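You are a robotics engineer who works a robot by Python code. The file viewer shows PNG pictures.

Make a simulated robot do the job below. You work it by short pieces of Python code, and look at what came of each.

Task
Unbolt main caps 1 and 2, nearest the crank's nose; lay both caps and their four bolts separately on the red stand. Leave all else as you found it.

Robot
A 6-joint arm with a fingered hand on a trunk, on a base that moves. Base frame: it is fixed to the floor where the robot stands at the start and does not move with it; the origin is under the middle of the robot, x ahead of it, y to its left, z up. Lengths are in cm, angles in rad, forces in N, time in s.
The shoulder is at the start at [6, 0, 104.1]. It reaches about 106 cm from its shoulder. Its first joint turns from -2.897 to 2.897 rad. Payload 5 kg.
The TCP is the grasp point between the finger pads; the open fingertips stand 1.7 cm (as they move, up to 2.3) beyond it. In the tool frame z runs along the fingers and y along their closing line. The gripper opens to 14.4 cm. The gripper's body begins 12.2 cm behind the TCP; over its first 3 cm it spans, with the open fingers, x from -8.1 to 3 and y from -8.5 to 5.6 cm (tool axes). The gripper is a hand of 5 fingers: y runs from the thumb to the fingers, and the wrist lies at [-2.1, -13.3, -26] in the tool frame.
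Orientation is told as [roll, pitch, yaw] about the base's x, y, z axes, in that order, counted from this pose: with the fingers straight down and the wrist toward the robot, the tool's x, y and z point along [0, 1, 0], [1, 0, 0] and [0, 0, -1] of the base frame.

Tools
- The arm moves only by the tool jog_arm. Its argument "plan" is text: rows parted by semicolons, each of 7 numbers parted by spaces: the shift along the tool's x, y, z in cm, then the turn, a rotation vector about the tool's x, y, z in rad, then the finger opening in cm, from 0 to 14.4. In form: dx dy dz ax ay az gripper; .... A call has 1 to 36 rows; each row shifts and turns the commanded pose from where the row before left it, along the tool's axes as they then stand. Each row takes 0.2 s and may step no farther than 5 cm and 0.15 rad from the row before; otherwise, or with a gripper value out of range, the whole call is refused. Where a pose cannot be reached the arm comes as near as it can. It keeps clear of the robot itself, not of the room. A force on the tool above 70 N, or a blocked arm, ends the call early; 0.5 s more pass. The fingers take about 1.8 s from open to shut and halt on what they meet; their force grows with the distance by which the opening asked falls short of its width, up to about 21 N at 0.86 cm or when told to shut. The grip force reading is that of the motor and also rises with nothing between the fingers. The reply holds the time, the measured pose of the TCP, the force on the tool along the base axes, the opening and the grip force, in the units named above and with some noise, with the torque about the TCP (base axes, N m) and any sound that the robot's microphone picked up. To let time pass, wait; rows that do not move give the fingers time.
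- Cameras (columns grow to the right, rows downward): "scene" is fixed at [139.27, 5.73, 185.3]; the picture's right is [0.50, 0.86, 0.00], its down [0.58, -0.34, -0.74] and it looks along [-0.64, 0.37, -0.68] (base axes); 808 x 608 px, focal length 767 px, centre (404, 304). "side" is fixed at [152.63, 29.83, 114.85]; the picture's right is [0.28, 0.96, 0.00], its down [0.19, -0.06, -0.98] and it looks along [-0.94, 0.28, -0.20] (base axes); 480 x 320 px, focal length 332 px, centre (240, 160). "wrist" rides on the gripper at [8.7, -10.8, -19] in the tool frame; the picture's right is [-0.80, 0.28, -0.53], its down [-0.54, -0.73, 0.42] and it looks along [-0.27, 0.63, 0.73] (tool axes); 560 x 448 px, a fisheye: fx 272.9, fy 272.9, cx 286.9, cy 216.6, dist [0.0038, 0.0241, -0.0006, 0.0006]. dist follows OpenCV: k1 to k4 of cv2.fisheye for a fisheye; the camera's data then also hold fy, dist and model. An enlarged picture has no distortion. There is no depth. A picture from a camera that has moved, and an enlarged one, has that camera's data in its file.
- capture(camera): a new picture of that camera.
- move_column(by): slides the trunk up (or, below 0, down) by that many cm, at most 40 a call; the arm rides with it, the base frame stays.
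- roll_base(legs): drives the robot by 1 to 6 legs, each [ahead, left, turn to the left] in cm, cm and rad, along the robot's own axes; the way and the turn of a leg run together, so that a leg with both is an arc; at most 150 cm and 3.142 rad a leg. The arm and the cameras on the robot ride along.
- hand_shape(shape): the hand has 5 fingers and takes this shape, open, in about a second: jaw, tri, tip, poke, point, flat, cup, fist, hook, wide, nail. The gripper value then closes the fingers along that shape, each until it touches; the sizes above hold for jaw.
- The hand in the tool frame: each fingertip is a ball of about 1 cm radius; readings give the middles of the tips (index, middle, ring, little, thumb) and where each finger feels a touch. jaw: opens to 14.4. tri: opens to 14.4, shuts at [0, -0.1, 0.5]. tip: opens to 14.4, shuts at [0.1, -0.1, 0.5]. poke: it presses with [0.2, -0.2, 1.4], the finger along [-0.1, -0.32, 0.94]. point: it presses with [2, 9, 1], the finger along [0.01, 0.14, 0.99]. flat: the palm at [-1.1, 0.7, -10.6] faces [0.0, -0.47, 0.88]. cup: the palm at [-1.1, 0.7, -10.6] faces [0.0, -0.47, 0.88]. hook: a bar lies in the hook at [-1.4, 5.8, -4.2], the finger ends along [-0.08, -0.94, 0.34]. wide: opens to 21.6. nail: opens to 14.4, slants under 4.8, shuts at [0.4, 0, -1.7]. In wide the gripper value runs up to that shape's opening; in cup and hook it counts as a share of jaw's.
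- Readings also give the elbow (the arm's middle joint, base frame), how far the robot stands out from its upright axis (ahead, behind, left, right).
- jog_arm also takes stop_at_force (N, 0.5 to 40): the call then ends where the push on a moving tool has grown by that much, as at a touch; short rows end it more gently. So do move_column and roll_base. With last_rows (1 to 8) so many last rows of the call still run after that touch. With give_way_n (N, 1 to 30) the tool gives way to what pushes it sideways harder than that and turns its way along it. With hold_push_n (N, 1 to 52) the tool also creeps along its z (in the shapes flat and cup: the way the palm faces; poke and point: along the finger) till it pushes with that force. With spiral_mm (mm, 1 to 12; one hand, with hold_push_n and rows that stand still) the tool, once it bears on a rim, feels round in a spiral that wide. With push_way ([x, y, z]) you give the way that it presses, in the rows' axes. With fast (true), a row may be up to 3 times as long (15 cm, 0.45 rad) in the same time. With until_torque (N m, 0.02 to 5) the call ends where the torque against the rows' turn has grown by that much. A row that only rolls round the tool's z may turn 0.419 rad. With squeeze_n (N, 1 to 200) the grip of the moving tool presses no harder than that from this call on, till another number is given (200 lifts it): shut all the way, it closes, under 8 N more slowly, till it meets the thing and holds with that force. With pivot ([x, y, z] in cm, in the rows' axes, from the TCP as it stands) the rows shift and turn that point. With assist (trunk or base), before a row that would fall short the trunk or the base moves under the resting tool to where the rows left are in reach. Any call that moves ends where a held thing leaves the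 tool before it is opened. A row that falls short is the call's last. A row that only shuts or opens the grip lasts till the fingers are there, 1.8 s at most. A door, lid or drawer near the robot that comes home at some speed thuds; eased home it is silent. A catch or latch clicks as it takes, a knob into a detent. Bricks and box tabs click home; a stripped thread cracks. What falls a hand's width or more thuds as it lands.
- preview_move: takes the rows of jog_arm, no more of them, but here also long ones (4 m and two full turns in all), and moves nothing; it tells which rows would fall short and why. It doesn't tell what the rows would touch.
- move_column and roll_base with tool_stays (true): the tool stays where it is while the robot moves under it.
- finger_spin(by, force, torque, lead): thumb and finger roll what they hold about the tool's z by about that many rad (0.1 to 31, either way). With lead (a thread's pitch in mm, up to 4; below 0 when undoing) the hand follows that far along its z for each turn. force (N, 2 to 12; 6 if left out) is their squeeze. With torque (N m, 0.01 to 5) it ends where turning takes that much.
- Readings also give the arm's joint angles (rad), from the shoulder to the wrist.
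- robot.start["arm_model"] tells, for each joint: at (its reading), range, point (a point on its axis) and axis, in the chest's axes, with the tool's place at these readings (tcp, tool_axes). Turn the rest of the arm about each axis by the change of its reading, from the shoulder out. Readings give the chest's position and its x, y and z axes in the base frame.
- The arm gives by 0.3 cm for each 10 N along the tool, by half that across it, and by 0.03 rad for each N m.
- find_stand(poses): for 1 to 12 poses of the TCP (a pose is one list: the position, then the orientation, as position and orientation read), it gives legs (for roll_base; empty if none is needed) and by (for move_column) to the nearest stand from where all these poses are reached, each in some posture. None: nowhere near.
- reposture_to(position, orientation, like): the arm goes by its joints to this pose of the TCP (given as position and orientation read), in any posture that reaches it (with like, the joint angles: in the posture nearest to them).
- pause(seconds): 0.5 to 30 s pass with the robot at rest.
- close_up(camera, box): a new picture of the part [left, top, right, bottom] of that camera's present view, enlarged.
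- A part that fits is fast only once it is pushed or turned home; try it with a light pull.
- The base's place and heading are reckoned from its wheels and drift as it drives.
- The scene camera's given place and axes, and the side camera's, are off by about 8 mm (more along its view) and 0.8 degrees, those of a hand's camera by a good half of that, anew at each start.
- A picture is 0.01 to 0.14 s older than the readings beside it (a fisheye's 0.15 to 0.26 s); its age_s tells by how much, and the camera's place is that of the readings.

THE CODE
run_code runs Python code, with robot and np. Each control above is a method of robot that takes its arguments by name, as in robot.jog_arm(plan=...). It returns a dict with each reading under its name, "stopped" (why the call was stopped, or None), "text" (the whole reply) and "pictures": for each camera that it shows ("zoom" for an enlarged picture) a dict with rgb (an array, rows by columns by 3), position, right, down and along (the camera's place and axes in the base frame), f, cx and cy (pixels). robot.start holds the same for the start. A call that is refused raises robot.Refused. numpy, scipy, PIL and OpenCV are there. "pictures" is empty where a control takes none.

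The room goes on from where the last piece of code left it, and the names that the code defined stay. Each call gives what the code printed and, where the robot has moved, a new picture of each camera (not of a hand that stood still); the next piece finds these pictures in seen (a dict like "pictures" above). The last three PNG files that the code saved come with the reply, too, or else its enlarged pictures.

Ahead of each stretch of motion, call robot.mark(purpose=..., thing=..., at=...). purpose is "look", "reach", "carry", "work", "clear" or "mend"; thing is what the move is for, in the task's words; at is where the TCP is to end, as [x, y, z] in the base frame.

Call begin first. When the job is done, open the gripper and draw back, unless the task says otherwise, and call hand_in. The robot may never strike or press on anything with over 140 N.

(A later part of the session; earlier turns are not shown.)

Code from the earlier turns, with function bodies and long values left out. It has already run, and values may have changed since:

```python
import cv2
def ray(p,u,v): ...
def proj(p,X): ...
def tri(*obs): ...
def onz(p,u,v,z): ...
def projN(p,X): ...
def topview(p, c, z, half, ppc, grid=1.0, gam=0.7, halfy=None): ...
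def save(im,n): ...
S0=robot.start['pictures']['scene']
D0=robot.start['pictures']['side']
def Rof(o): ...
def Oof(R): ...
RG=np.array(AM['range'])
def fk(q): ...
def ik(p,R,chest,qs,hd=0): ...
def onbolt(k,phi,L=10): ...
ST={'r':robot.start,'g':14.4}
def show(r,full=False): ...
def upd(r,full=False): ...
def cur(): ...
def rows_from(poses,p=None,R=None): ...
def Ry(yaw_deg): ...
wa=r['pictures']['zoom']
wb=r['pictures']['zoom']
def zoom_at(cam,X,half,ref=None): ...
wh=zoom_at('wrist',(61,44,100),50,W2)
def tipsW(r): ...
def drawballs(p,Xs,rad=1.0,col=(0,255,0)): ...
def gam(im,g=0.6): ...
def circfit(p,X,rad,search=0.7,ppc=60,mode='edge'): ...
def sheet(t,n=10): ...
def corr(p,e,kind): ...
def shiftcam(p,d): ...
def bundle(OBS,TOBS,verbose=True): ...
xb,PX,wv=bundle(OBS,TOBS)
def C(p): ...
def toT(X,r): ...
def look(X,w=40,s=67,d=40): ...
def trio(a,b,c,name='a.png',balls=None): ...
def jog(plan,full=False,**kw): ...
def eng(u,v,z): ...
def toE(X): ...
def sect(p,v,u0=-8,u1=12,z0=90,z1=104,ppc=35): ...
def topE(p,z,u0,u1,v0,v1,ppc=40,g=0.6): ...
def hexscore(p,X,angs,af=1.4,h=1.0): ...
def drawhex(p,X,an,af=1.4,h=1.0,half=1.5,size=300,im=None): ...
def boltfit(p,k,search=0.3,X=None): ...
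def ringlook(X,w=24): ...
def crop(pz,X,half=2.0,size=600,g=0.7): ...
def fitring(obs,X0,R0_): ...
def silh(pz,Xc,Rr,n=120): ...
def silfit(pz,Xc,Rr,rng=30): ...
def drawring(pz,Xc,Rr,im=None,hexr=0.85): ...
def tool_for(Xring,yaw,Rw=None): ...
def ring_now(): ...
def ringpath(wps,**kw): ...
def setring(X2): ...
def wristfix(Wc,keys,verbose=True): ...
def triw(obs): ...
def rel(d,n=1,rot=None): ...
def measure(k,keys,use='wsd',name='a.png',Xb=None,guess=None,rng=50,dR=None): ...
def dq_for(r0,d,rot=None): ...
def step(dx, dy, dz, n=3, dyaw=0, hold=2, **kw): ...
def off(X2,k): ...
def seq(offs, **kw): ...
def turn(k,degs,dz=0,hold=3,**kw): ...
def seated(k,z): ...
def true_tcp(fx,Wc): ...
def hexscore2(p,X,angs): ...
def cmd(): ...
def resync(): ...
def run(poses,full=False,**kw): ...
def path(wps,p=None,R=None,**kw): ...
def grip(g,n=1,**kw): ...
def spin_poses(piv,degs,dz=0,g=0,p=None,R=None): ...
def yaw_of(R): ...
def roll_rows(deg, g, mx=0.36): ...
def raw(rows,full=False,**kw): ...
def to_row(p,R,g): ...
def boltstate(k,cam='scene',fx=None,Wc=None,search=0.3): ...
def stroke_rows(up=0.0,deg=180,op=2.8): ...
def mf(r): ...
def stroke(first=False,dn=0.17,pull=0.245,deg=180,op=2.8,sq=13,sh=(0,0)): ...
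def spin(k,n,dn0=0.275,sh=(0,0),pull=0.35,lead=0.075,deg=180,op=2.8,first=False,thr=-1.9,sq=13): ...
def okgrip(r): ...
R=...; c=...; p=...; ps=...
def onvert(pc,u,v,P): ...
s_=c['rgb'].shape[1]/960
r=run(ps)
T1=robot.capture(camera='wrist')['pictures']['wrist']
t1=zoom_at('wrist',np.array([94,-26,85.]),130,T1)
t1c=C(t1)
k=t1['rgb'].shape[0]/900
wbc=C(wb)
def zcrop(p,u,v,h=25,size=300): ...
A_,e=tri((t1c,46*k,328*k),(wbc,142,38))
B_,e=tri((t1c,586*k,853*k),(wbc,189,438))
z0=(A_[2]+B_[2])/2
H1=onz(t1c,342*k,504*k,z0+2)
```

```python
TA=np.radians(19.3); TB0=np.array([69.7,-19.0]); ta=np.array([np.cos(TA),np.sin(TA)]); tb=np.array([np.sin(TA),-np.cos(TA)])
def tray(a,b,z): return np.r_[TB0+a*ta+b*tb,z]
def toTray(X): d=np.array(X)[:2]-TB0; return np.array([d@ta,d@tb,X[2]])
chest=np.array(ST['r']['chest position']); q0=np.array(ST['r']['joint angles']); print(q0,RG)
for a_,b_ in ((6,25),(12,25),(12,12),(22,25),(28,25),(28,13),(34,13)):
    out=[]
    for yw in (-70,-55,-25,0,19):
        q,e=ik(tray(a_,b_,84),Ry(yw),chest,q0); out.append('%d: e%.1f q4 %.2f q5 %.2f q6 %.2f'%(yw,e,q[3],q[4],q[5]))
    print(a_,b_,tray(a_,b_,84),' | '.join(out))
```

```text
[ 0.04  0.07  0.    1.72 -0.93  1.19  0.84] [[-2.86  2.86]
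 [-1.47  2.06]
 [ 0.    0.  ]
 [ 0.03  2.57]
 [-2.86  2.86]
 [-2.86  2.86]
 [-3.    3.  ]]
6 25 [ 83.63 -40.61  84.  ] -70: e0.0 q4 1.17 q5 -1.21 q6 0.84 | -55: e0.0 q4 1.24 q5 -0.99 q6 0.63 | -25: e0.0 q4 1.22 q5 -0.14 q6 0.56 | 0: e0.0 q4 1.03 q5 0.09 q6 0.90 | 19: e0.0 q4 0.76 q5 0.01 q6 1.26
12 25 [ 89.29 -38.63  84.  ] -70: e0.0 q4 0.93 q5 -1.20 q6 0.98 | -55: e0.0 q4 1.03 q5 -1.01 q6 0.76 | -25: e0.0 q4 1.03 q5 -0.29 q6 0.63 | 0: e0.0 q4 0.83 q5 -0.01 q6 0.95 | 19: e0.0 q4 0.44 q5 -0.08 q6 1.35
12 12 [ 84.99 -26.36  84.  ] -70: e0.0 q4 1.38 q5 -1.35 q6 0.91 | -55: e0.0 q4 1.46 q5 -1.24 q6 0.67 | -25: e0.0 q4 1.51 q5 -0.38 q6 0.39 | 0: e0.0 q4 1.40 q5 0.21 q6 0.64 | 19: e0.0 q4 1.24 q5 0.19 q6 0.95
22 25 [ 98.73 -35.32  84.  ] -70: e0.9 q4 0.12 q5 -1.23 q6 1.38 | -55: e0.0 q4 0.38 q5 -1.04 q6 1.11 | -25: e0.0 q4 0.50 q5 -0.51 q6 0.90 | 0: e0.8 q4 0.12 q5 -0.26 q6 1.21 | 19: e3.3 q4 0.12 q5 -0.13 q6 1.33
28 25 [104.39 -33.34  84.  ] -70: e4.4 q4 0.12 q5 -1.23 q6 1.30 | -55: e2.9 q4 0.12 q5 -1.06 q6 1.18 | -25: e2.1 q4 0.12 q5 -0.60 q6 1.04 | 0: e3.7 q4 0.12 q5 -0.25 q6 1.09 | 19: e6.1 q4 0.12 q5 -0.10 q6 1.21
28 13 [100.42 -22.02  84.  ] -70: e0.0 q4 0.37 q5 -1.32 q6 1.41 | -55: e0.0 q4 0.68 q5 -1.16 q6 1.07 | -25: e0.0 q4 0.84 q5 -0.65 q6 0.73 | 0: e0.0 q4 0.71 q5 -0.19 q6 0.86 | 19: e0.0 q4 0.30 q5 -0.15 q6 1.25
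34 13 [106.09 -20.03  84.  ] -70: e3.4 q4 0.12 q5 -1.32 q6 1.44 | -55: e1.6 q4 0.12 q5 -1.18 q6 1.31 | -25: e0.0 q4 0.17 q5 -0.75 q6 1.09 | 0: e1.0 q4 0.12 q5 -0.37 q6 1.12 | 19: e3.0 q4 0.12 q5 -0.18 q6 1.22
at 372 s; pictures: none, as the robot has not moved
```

```python
for (u,v) in ((342,463),(289,497)): print('rack corner',toTray(onz(t1c,u*k,v*k,86)))
YT=-70.7
robot.mark(purpose='carry',thing='bolt of main cap 2 (far) to the red stand',at=list(tray(5.3,26,83.8)))
ps=path([(tray(11,21,98),Ry(YT),0),(tray(12.5,26,92.2),Ry(YT),0)],step=3.2,blend=5)
r=run(ps)
p,R=cmd()
r=run([(p-[0,0,0.3*i],R,0) for i in range(1,16)],stop_at_force=2)
print(r['text'])
T2=robot.capture(camera='wrist')['pictures']['wrist']
t2=zoom_at('wrist',cur()[0]-[0,0,4],70,T2); save(cv2.resize(gam(t2['rgb'],0.8),(800,800),interpolation=cv2.INTER_CUBIC),'a.png')
```

```text
rack corner [28.36  6.41 86.  ]
rack corner [28.27  2.05 86.  ]
t 375.7 pos [90.03, -39.62, 91.89] ori [0.004, 0.006, -1.24] F [-0.1, 0.5, -0.4] T [-0.03, -0.04, -0.03] w 0.9 ff 13.0 stopped: None
t 376.7 pos [89.93, -39.52, 91.85] ori [0.004, 0.005, -1.238] F [0.2, 1.6, 1.3] T [-0.01, 0.03, -0.05] w 0.9 ff 13.1 stopped: stopped in row 2: the force on the tool changed by as much as was asked; the commanded pose now lies on the row's line, as far along as the tool got
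clock: 376.7
position: [89.93, -39.52, 91.85]
orientation: [0.004, 0.005, -1.238]
contact_force: [0.2, 1.6, 1.3]
wrist_torque: [-0.01, 0.03, -0.05]
grip_width: 0.9
finger_force: 13.1
shape: tip
fingertips: [[0.27, 1.34, 0.62], [-1.11, -0.34, -8.28], [-3.63, -0.5, -9.29], [-5.25, -0.78, -9.99], [0.22, -1.68, 0.38]]
touch: [[0.31, 0.61, 0.56], -, -, -, [0.17, -0.73, 0.4]]
joint angles: [0.447, 0.915, 0.0, 0.862, -0.85, 1.119, 0.717]
elbow: [46.42, -9.88, 122.91]
joints allow a turn about the tool's z of: [0.349, -1.396]
trunk travel left (down, up): [-45.0, 14.0]
robot x, y, heading: [12.87, 3.33, 0.002]
stands out: [82.9, 31.9, 31.9, 49.5]
chest position: [13.17, 3.01, 104.09]
chest axes: [[1.0, 0.0008, -0.0016], [-0.0008, 1.0, 0.0006], [0.0016, -0.0006, 1.0]]
stopped in row 2: the force on the tool changed by as much as was asked; the commanded pose now lies on the row's line, as far along as the tool got
at 377 s; pictures: scene, wrist, side, a.png
```

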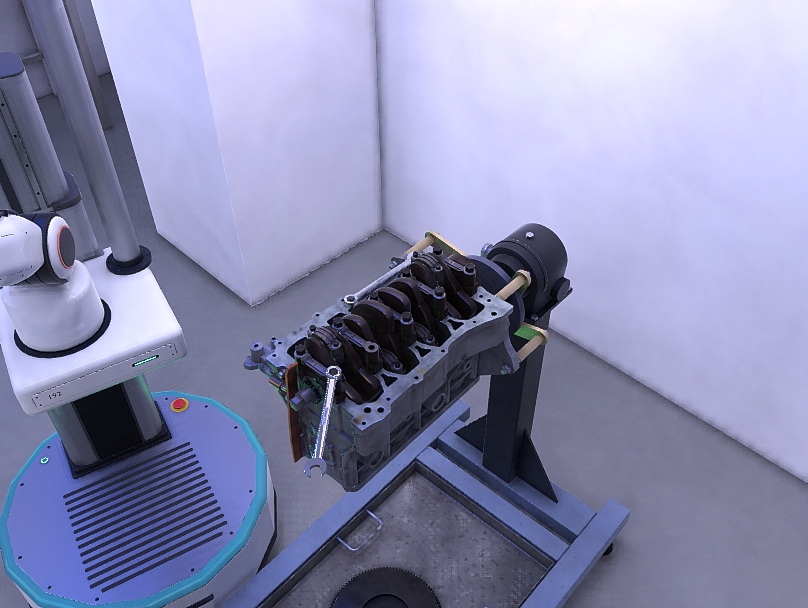

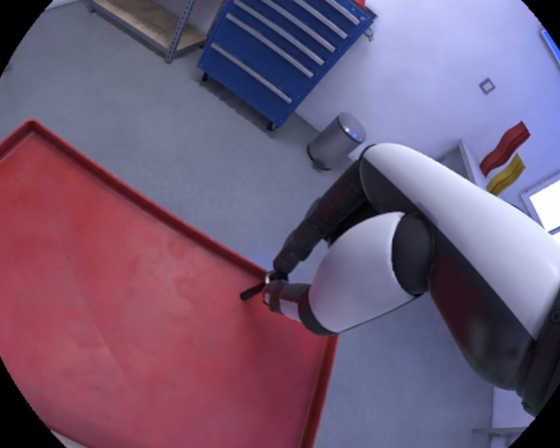

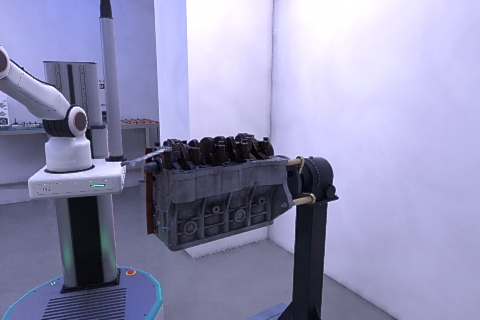

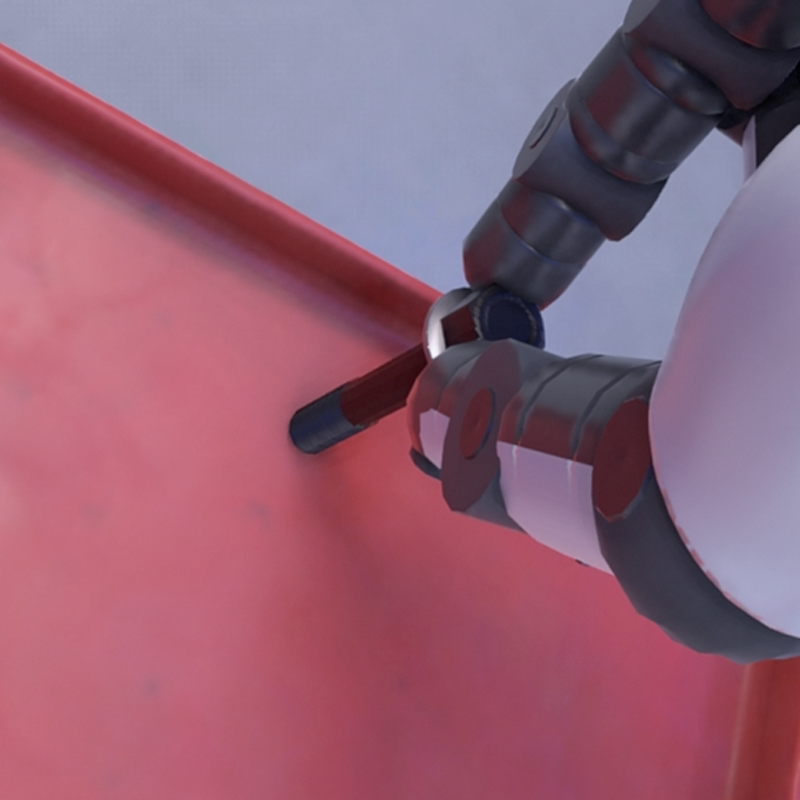

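```python
T2c=C(T2)
zc2=C(zoom_at('wrist',onz(T2c,31,121,85),24,T2))
save(np.hstack([gam(tzCc['rgb'],0.8),gam(zc2['rgb'],0.8)]),'a.png')
print(tri((T2c,31,121),(t1c,401*k,209*k)))
save(np.hstack([topview(t1c,(93,-28),84,28,14,grid=4),topview(T2c,(93,-28),84,28,14,grid=4)]),'b.png')
```

```text
(array([120.33, -31.27,  85.59]), array([0.1, 0.1]))
at 377 s; pictures: a.png, b.png
```

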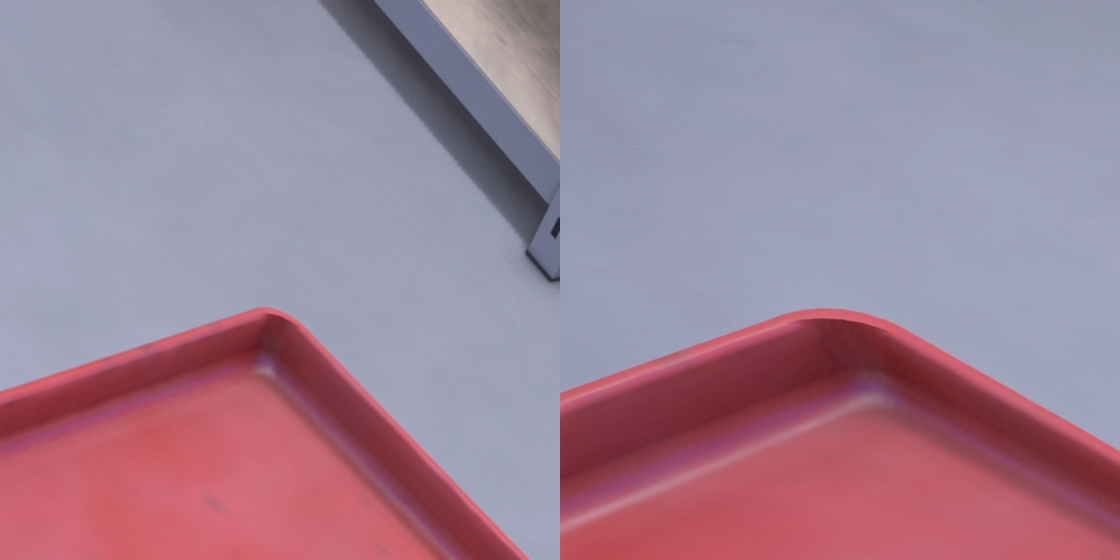

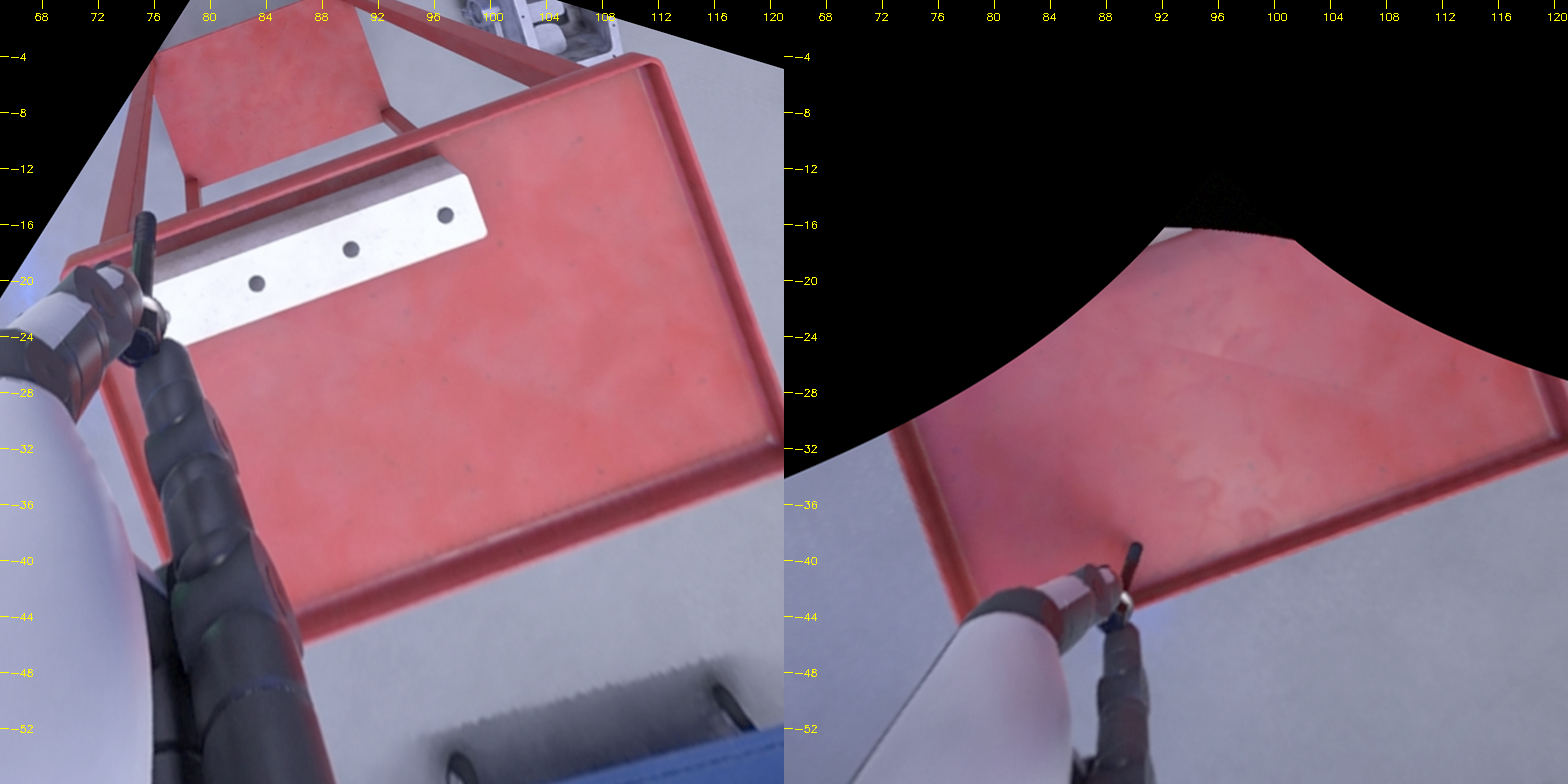

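```python
ZT=84.03
def layarc(p0,R,db=0.0,n=12,end=82.5,L=7.3):
    ps=[]; t3=np.r_[ta,0]; b3=np.r_[tb,0]
    for ph in np.radians(np.linspace(0,end,n+1)[1:]):
        s=L*np.sin(ph)+0.45*(1-np.cos(ph))+0.9*np.sin(min(ph/np.radians(30),1)*np.pi/2)*np.interp(np.degrees(ph),[40,85],[1,0])
        h=L*np.cos(ph)+0.45*np.sin(ph)-L
        w=np.clip((np.degrees(ph)-10)/50,0,1); w=w*w*(3-2*w)
        ps.append((p0-s*t3+db*w*b3+[0,0,h],R,0))
    return ps
p0=np.array([*tray(12.5,26,0)[:2],91.82]); R=Ry(YT)
ps=layarc(p0,R,db=-2.0,end=80); print([np.round(toTray(q[0]),2) for q in ps])
r=run(ps,stop_at_force=7); print(r['touch'])
T3=robot.capture(camera='wrist')['pictures']['wrist']
t3=zoom_at('wrist',cur()[0]+np.r_[2*ta,-1],70,T3); save(cv2.resize(gam(t3['rgb'],0.8),(800,800),interpolation=cv2.INTER_CUBIC),'a.png')
```

```text
[array([11.34, 26.  , 91.82]), array([10.23, 25.97, 91.73]), array([ 9.2 , 25.79, 91.53]), array([ 8.29, 25.48, 91.25]), array([ 7.51, 25.1 , 90.87]), array([ 6.8, 24.7, 90.4]), array([ 6.28, 24.35, 89.86]), array([ 5.83, 24.1 , 89.24]), array([ 5.45, 24.  , 88.56]), array([ 5.16, 24.  , 87.82]), array([ 4.95, 24.  , 87.04]), array([ 4.84, 24.  , 86.23])]
t 381.4 pos [82.47, -40.02, 86.17] ori [-0.002, 0.0, -1.227] F [-0.6, -0.5, 0.4] T [0.01, -0.02, -0.02] w 0.78 ff 13.0 stopped: None
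[[0.27, 0.48, 0.57], None, None, None, [0.13, -0.84, 0.39]]
at 381 s; pictures: scene, wrist, side, a.png
```

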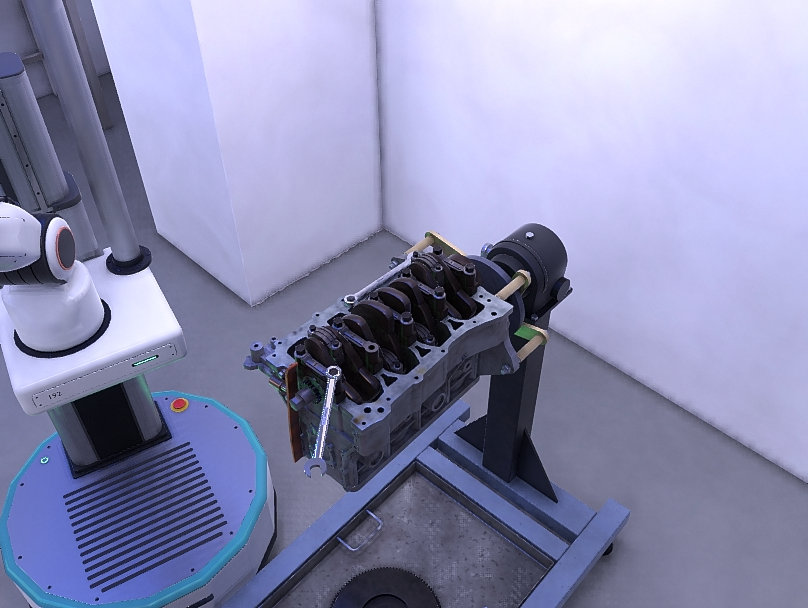

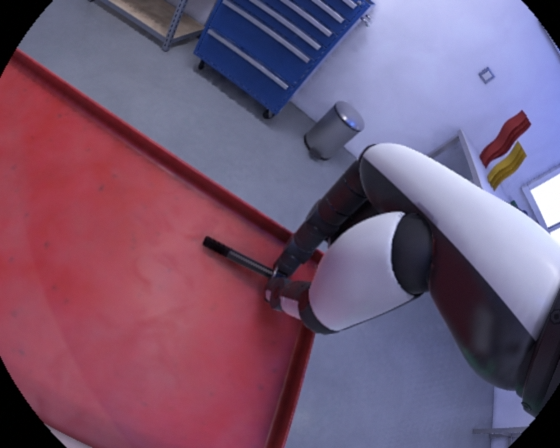

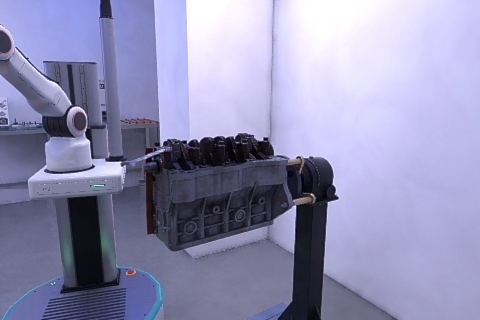

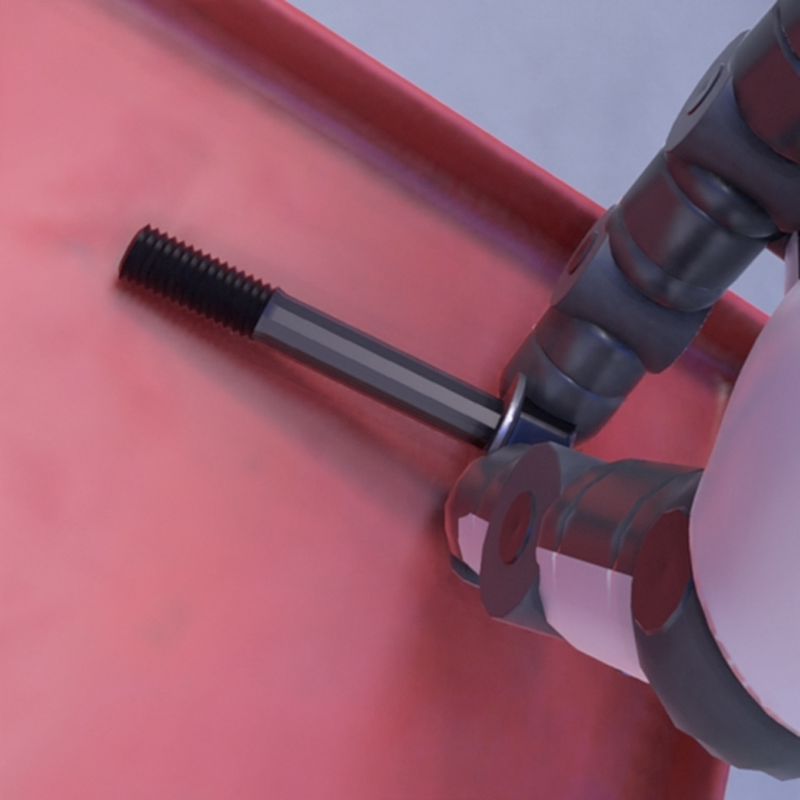

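```python
p,R=cmd()
r=run([(p-[0,0,0.15*i],R,0) for i in range(1,7)],stop_at_force=2); print(r['touch'])
T3=robot.capture(camera='wrist')['pictures']['wrist']
t3=zoom_at('wrist',cur()[0]+np.r_[2*ta,-1],70,T3)
robot.mark(purpose='clear',thing='bolt of main cap 2 (far)',at=list(cur()[0]+[0,0,5]))
p,R=cmd()
r=run([(p,R,1.6),(p,R,2.5),(p,R,2.5),(p+[0,0,0.8],R,2.5),(p+[0,0,2.6],R,2.6),(p+[0,0,5],R,2.8),(p+[0,0,5],R,2.8)])
T4=robot.capture(camera='wrist')['pictures']['wrist']
t4=zoom_at('wrist',p+np.r_[2*ta,-1],70,T4); save(np.hstack([gam(t3['rgb'],0.8),gam(t4['rgb'],0.8)]),'a.png')
save(topview(C(T4),tray(10,22,0)[:2],84.6,12,30,grid=2),'b.png')
```

```text
t 383.1 pos [82.35, -40.12, 85.7] ori [-0.002, 0.0, -1.228] F [0.7, 0.5, 0.6] T [0.02, -0.05, -0.02] w 0.78 ff 13.2 stopped: stopped in row 6: the force on the tool changed by as much as was asked; the commanded pose now lies on the row's line, as far along as the tool got
[[0.24, 0.48, 0.44], None, None, None, [0.11, -1.01, 0.5]]
t 385.8 pos [82.34, -39.99, 90.68] ori [-0.004, 0.0, -1.227] F [-1.1, 1.0, -0.2] T [-0.01, -0.02, -0.01] w 2.64 ff 0.0 stopped: None
at 386 s; pictures: scene, wrist, side, a.png, b.png
```

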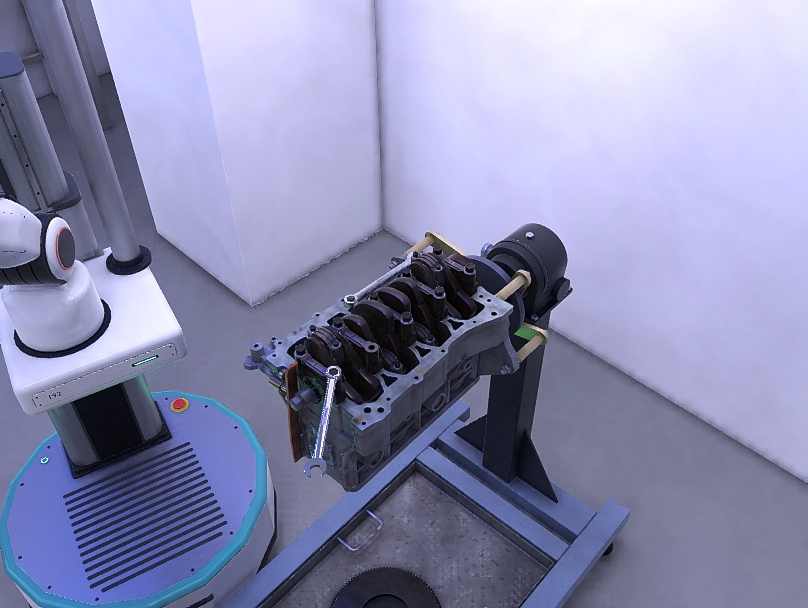

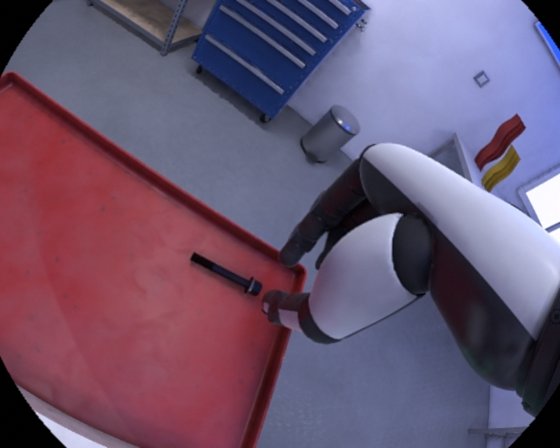

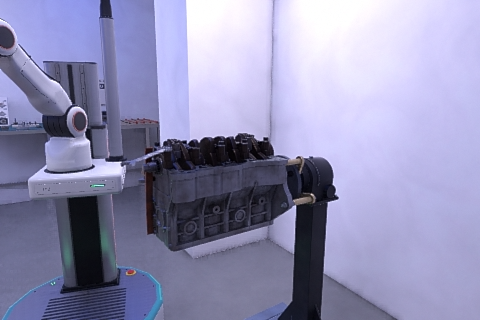

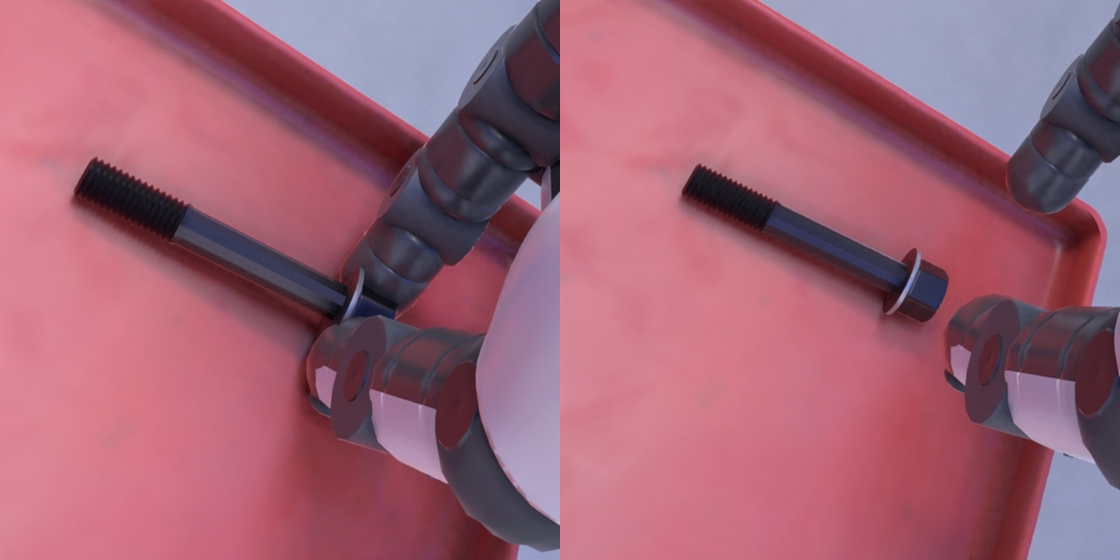

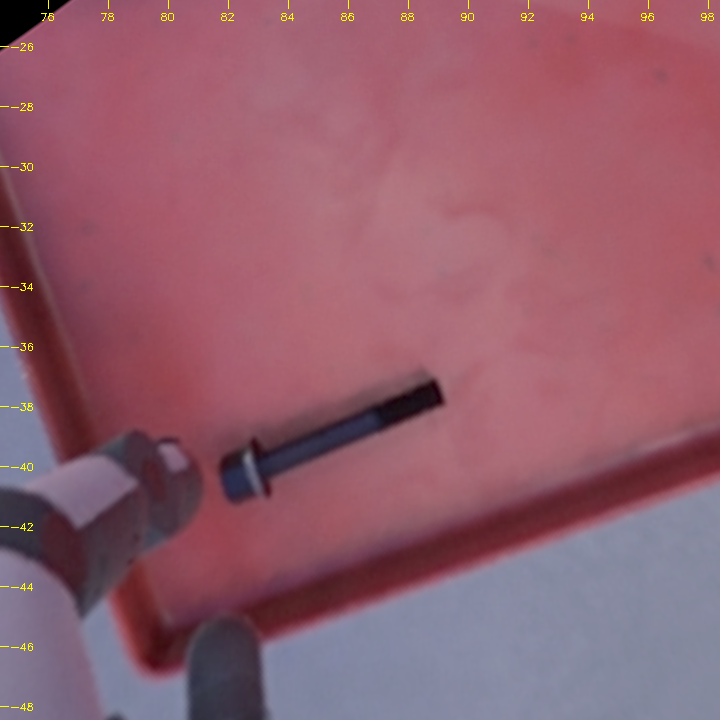

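```python
X=eng(-3,4.5,100.5)
sz=C(zoom_at('scene',X,67,S0)); dz=C(zoom_at('side',X,40,D0))
save(cv2.resize(gam(sz['rgb'],0.55),None,fx=1.6,fy=1.6,interpolation=cv2.INTER_CUBIC),'a.png'); save(cv2.resize(gam(dz['rgb'],0.55),(1200,800),interpolation=cv2.INTER_CUBIC),'b.png')
for k_,v in {k:v for k,v in globals().items() if isinstance(v,dict) and 'rgb' in v and 'position' in v}.items():
    try:
        u,w=proj(v,PX['2n']); H,W_=v['rgb'].shape[:2]
        if 0<u<W_ and 0<w<H and np.linalg.norm(np.array(v['position'])-PX['2n'])<60: print(k_,np.round(toE(np.array(v['position'])),1),round(u),round(w),'px/cm %.1f'%(v['f']/np.linalg.norm(np.array(v['position'])-PX['2n'])))
    except Exception as e: print(k_,e)
```

```text
w1 [-23.4  -1.9 135.9] 349 286 px/cm 8.7
w3 [-23.4  -1.9 135.9] 62 283 px/cm 23.6
W0 [-23.4  -1.9 135.9] 96 179 px/cm 6.6
W1 [-10.1  -2.6 135.9] 54 267 px/cm 7.4
wa [-10.1  -2.6 135.9] 120 311 px/cm 20.2
wc [-10.1  -2.6 135.9] 228 130 px/cm 6.1
W2 [ -0.9  32.1 126.1] 343 415 px/cm 7.8
wh [ -0.9  32.1 126.1] 333 406 px/cm 27.0
Wc [-10.5  10.8 120.4] 223 320 px/cm 13.2
pp [ -2.6   3.2 114. ] 214 310 px/cm 57.7
at 386 s; pictures: a.png, b.png
```

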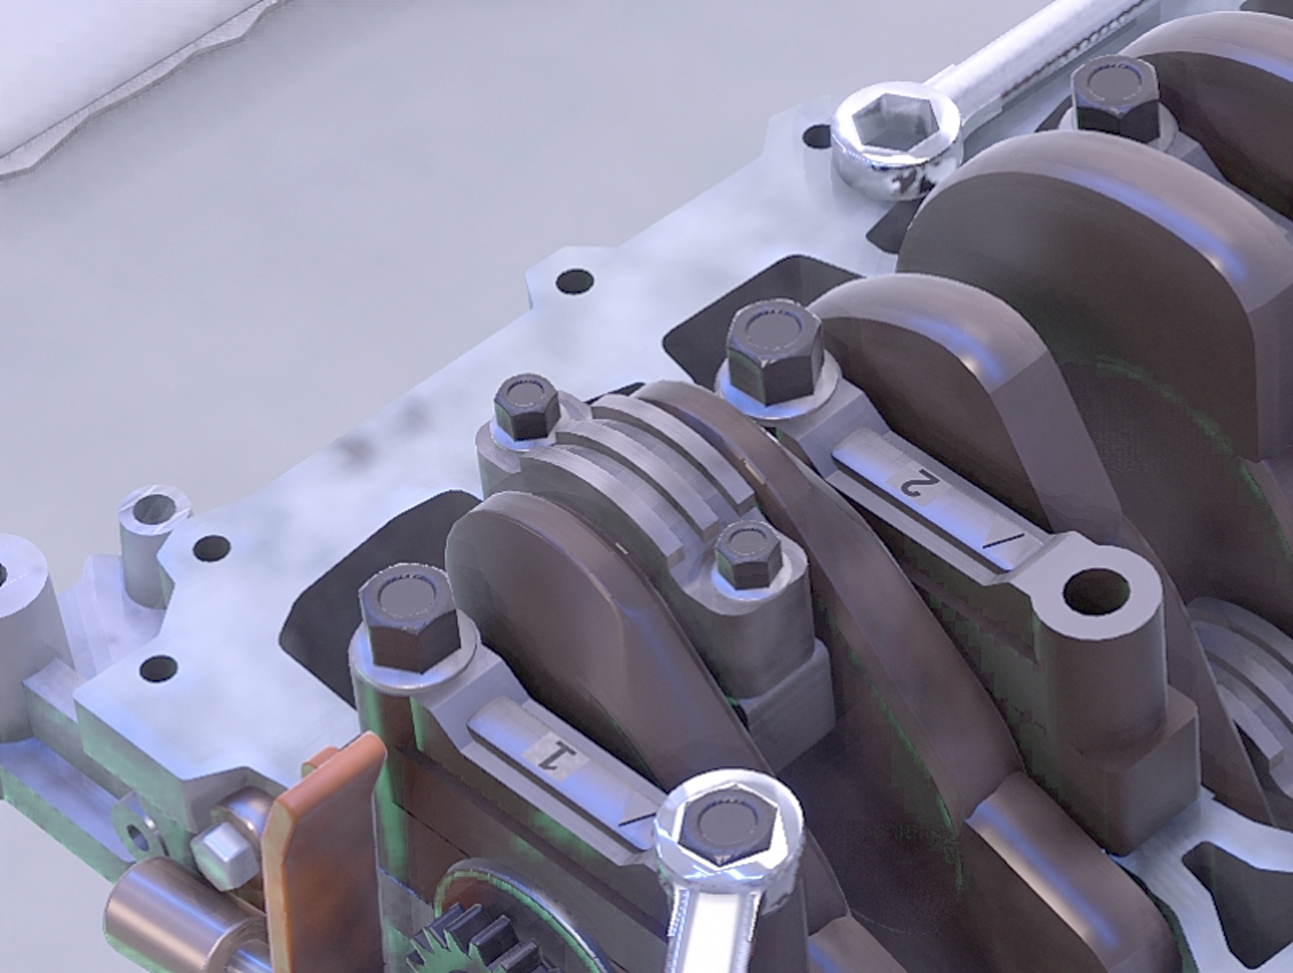

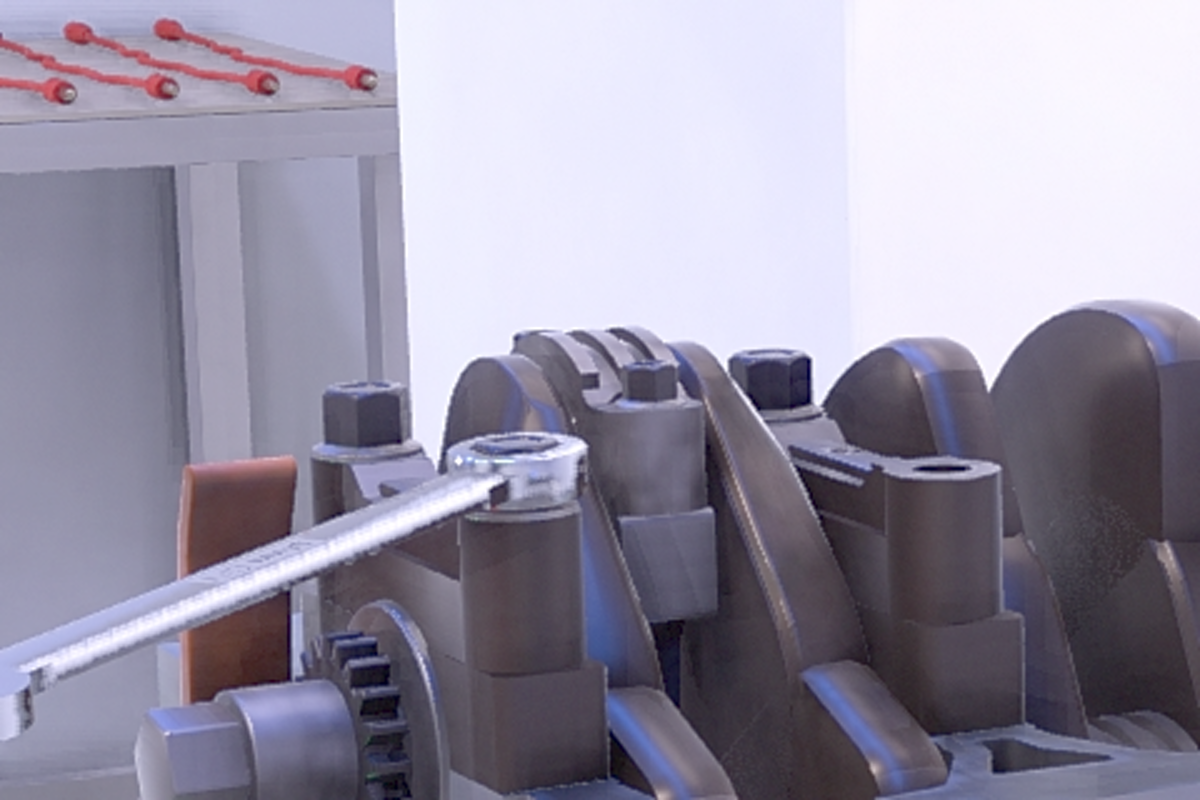

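```python
a=sect(sz,1.3,-7,4,95,104,50); b=sect(sz,9.3,-7,4,95,104,50); c=sect(dz,9.3,-7,4,95,104,50); d=sect(C(wh),6.7,-7,4,95,104,50)
save(np.vstack([np.hstack([a,b]),np.hstack([c,d])]),'a.png')
save(np.hstack([topE(C(wa),100.5,-8,6,-3,14,45),topE(C(wh),100.5,-8,6,-3,14,45)]),'b.png')
```

```text
at 386 s; pictures: a.png, b.png
```

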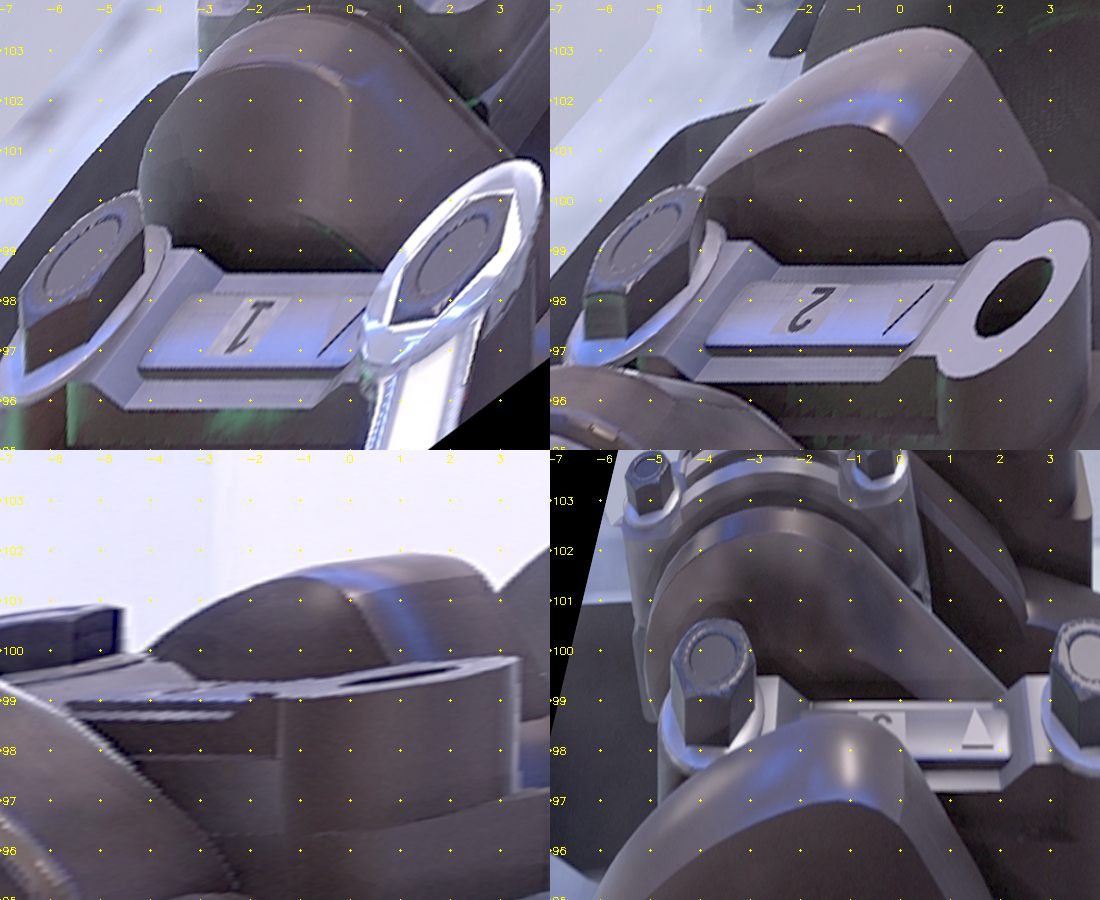

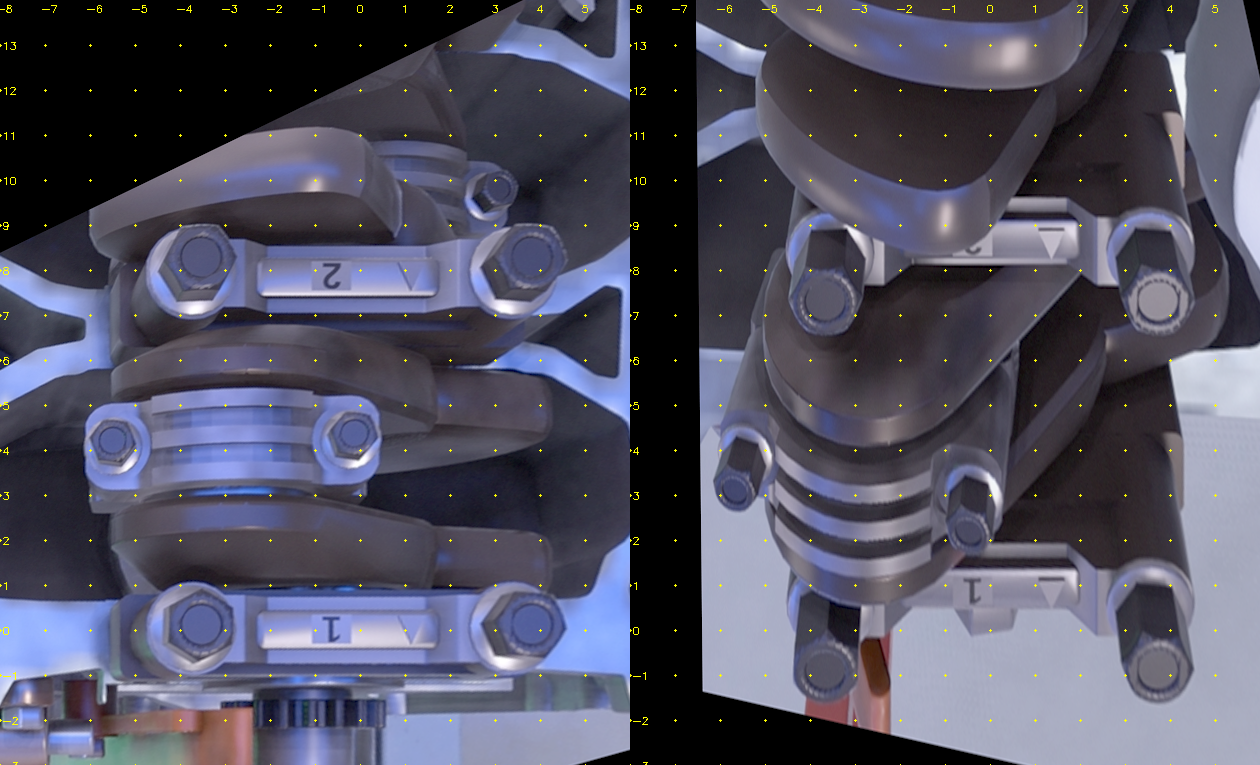

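```python
from scipy.spatial import cKDTree
from matplotlib.path import Path as MP
```

```text
Traceback (most recent call last):
  File "code99", line 2, in <module>
    from matplotlib.path import Path as MP
ModuleNotFoundError: No module named 'matplotlib'
at 386 s; pictures: none, as the robot has not moved
```

```python
from scipy.spatial import cKDTree
def inpoly(U,Zz,poly):
    poly=np.array(poly,'f4'); return np.array([cv2.pointPolygonTest(poly,(float(a),float(b)),False)>=0 for a,b in zip(U,Zz)])
gu,gz=np.meshgrid(np.arange(-7,3,0.07),np.arange(98,103,0.07)); gu=gu.ravel(); gz=gz.ravel()
mC=inpoly(gu,gz,[(-5.6,97.5),(-5.2,98.4),(-4.7,99.3),(-4,100.12),(-3,100.85),(-2,101.3),(-1,101.5),(-0.4,101.4),(0,101.1),(1.3,99),(2,97.5)])
cloud=[np.c_[gu[mC],0*gu[mC]+v,gz[mC]] for v in np.arange(9.27,10.8,0.1)]
mA=(np.hypot(gu+2.35,gz-99.0)<2.35)|inpoly(gu,gz,[(-0.8,100.8),(1.8,97.9),(-3,97.9)])
s_=(-0.55*gu+0.835*(gz-95.35))[mA]; off=np.clip((s_-3.0)/3.35,0,1)**1.3*1.05
for t in np.linspace(0,1,14):
    vv=(1.27+off)*(1-t)+3.0*t
    cloud+=[np.c_[gu[mA],vv,gz[mA]],np.c_[gu[mA],8-vv,gz[mA]]]
g_=np.mgrid[-3.6:-1.9:0.1,-2.6:-1.8:0.1,99:100.45:0.1].reshape(3,-1).T; cloud.append(g_)
KT=cKDTree(np.vstack(cloud))
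def clear(bv,th,zt,rad,bu=-3.6):
    e=np.array([np.cos(th),np.sin(th),0]); t=np.array([-e[1],e[0],0]); c=np.array([bu,bv,zt]); zz=np.array([0,0,1.])
    out=[]
    for sg,zb,rb,nr,nz,rn in ((1,-0.6,0.9,0.62,-0.6,0.5),(-1,-0.38,1.0,0.85,-0.8,0.6)):
        b=c+sg*rad*e+zb*zz; d=KT.query(b)[0]-rb
        for k in (1,2): d=min(d,KT.query(b+k*(0.2*sg*e+0.6*zz))[0]-rb)
        nc=b+sg*nr*e+nz*zz; w=(sg*e+zz)/np.sqrt(2)
        pts=[nc+rn*(np.cos(a)*t+np.sin(a)*w) for a in np.linspace(0,2*np.pi,12,endpoint=False)]
        d=min(d,KT.query(pts)[0].min()-0.1); out.append(d)
    return min(out)
for nm,bv in (('2n',8),('1n',0)):
    for rise in (0,0.15,0.3,0.45,0.6,0.75,0.9,1.05,1.2,1.35,1.5):
        s=''
        for rad in (1.5,1.95):
            ths=np.arange(-180,181,2); ok=np.array([clear(bv,np.radians(t),101.12+0.5+rise,rad)>0 for t in ths]); i=j=int(np.argmin(abs(ths+10)))
            while i>0 and ok[i-1]: i-=1
            while j<len(ths)-1 and ok[j+1]: j+=1
            s+='  rad %.2f: %d..%d'%(rad,ths[i],ths[j])
        print(nm,rise,s)
```

```text
2n 0   rad 1.50: -44..14  rad 1.95: -30..10
2n 0.15   rad 1.50: -48..14  rad 1.95: -30..10
2n 0.3   rad 1.50: -52..14  rad 1.95: -32..10
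2n 0.45   rad 1.50: -56..14  rad 1.95: -34..10
2n 0.6   rad 1.50: -60..16  rad 1.95: -36..12
2n 0.75   rad 1.50: -92..18  rad 1.95: -40..12
2n 0.9   rad 1.50: -104..18  rad 1.95: -42..14
2n 1.05   rad 1.50: -112..22  rad 1.95: -54..14
2n 1.2   rad 1.50: -122..180  rad 1.95: -116..18
2n 1.35   rad 1.50: -180..180  rad 1.95: -130..106
2n 1.5   rad 1.50: -180..180  rad 1.95: -180..180
1n 0   rad 1.50: -42..44  rad 1.95: -36..30
1n 0.15   rad 1.50: -52..48  rad 1.95: -36..30
1n 0.3   rad 1.50: -64..52  rad 1.95: -44..32
1n 0.45   rad 1.50: -68..56  rad 1.95: -66..34
1n 0.6   rad 1.50: -74..60  rad 1.95: -70..36
1n 0.75   rad 1.50: -80..180  rad 1.95: -74..40
1n 0.9   rad 1.50: -90..180  rad 1.95: -78..42
1n 1.05   rad 1.50: -180..180  rad 1.95: -84..54
1n 1.2   rad 1.50: -180..180  rad 1.95: -92..180
1n 1.35   rad 1.50: -180..180  rad 1.95: -106..180
1n 1.5   rad 1.50: -180..180  rad 1.95: -180..180
at 386 s; pictures: none, as the robot has not moved
```

```python
EUd=17.6
def tcp_for(k,yaw,z):
    R=Ry(yaw); return np.r_[(PX[k]-np.array([0.04,0.02,0])-R@np.array([0.1,0,0]))[:2],z]
y0=EUd-28.3
tgt=tcp_for('2n',y0,104.2); print(tgt)
robot.mark(purpose='reach',thing='bolt of main cap 2 (near)',at=list(tcp_for('2n',y0,101.55)))
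ps=path([((79,-29,100),Ry(-64),2.8),((64,15,110),Ry(-30),2.3),(tgt+[0.3,-2,4.5],Ry(y0),2.0),(tgt,Ry(y0),2.0)],step=4.2,blend=5); ps+=[ps[-1]]
print(len(ps)); r=run(ps)
Wc=robot.capture(camera='wrist')['pictures']['wrist']
fx=wristfix(Wc,['2n','3n','3f','4n','4f','1n']); tt=true_tcp(fx,Wc); print('true tcp',tt,'reading',cur()[0],'cmd',cmd()[0],'bolt',PX['2n'],r['fingertips'])
a,b,c=look(PX['2n']+[0,0,1],w=50,s=67,d=35); trio(a,b,c)
```

```text
[ 58.27  40.95 104.2 ]
24
t 391.5 pos [58.41, 41.31, 104.01] ori [0.001, -0.002, -0.189] F [-0.6, -1.0, 0.4] T [0.01, -0.02, 0.0] w 1.97 ff 0.0 stopped: None
wrist fix [ 0.12 -0.11 -0.06] [ 0.57 -0.05  0.15] {'2n': 0.34, '3n': 0.01, '3f': 0.03, '4n': 0.01, '4f': 0.02, '1n': 0.02}
true tcp [ 58.58  41.41 103.85] reading [ 58.41  41.31 104.01] cmd [ 58.27  40.95 104.2 ] bolt [ 58.33  41.07 101.12] [[0.04, 1.93, 0.58], [-1.16, -0.5, -6.68], [-3.51, -1.01, -7.78], [-5.22, -1.1, -8.78], [0.0, -2.16, 0.43]]
at 391 s; pictures: scene, wrist, side, a.png, s_a.png
```

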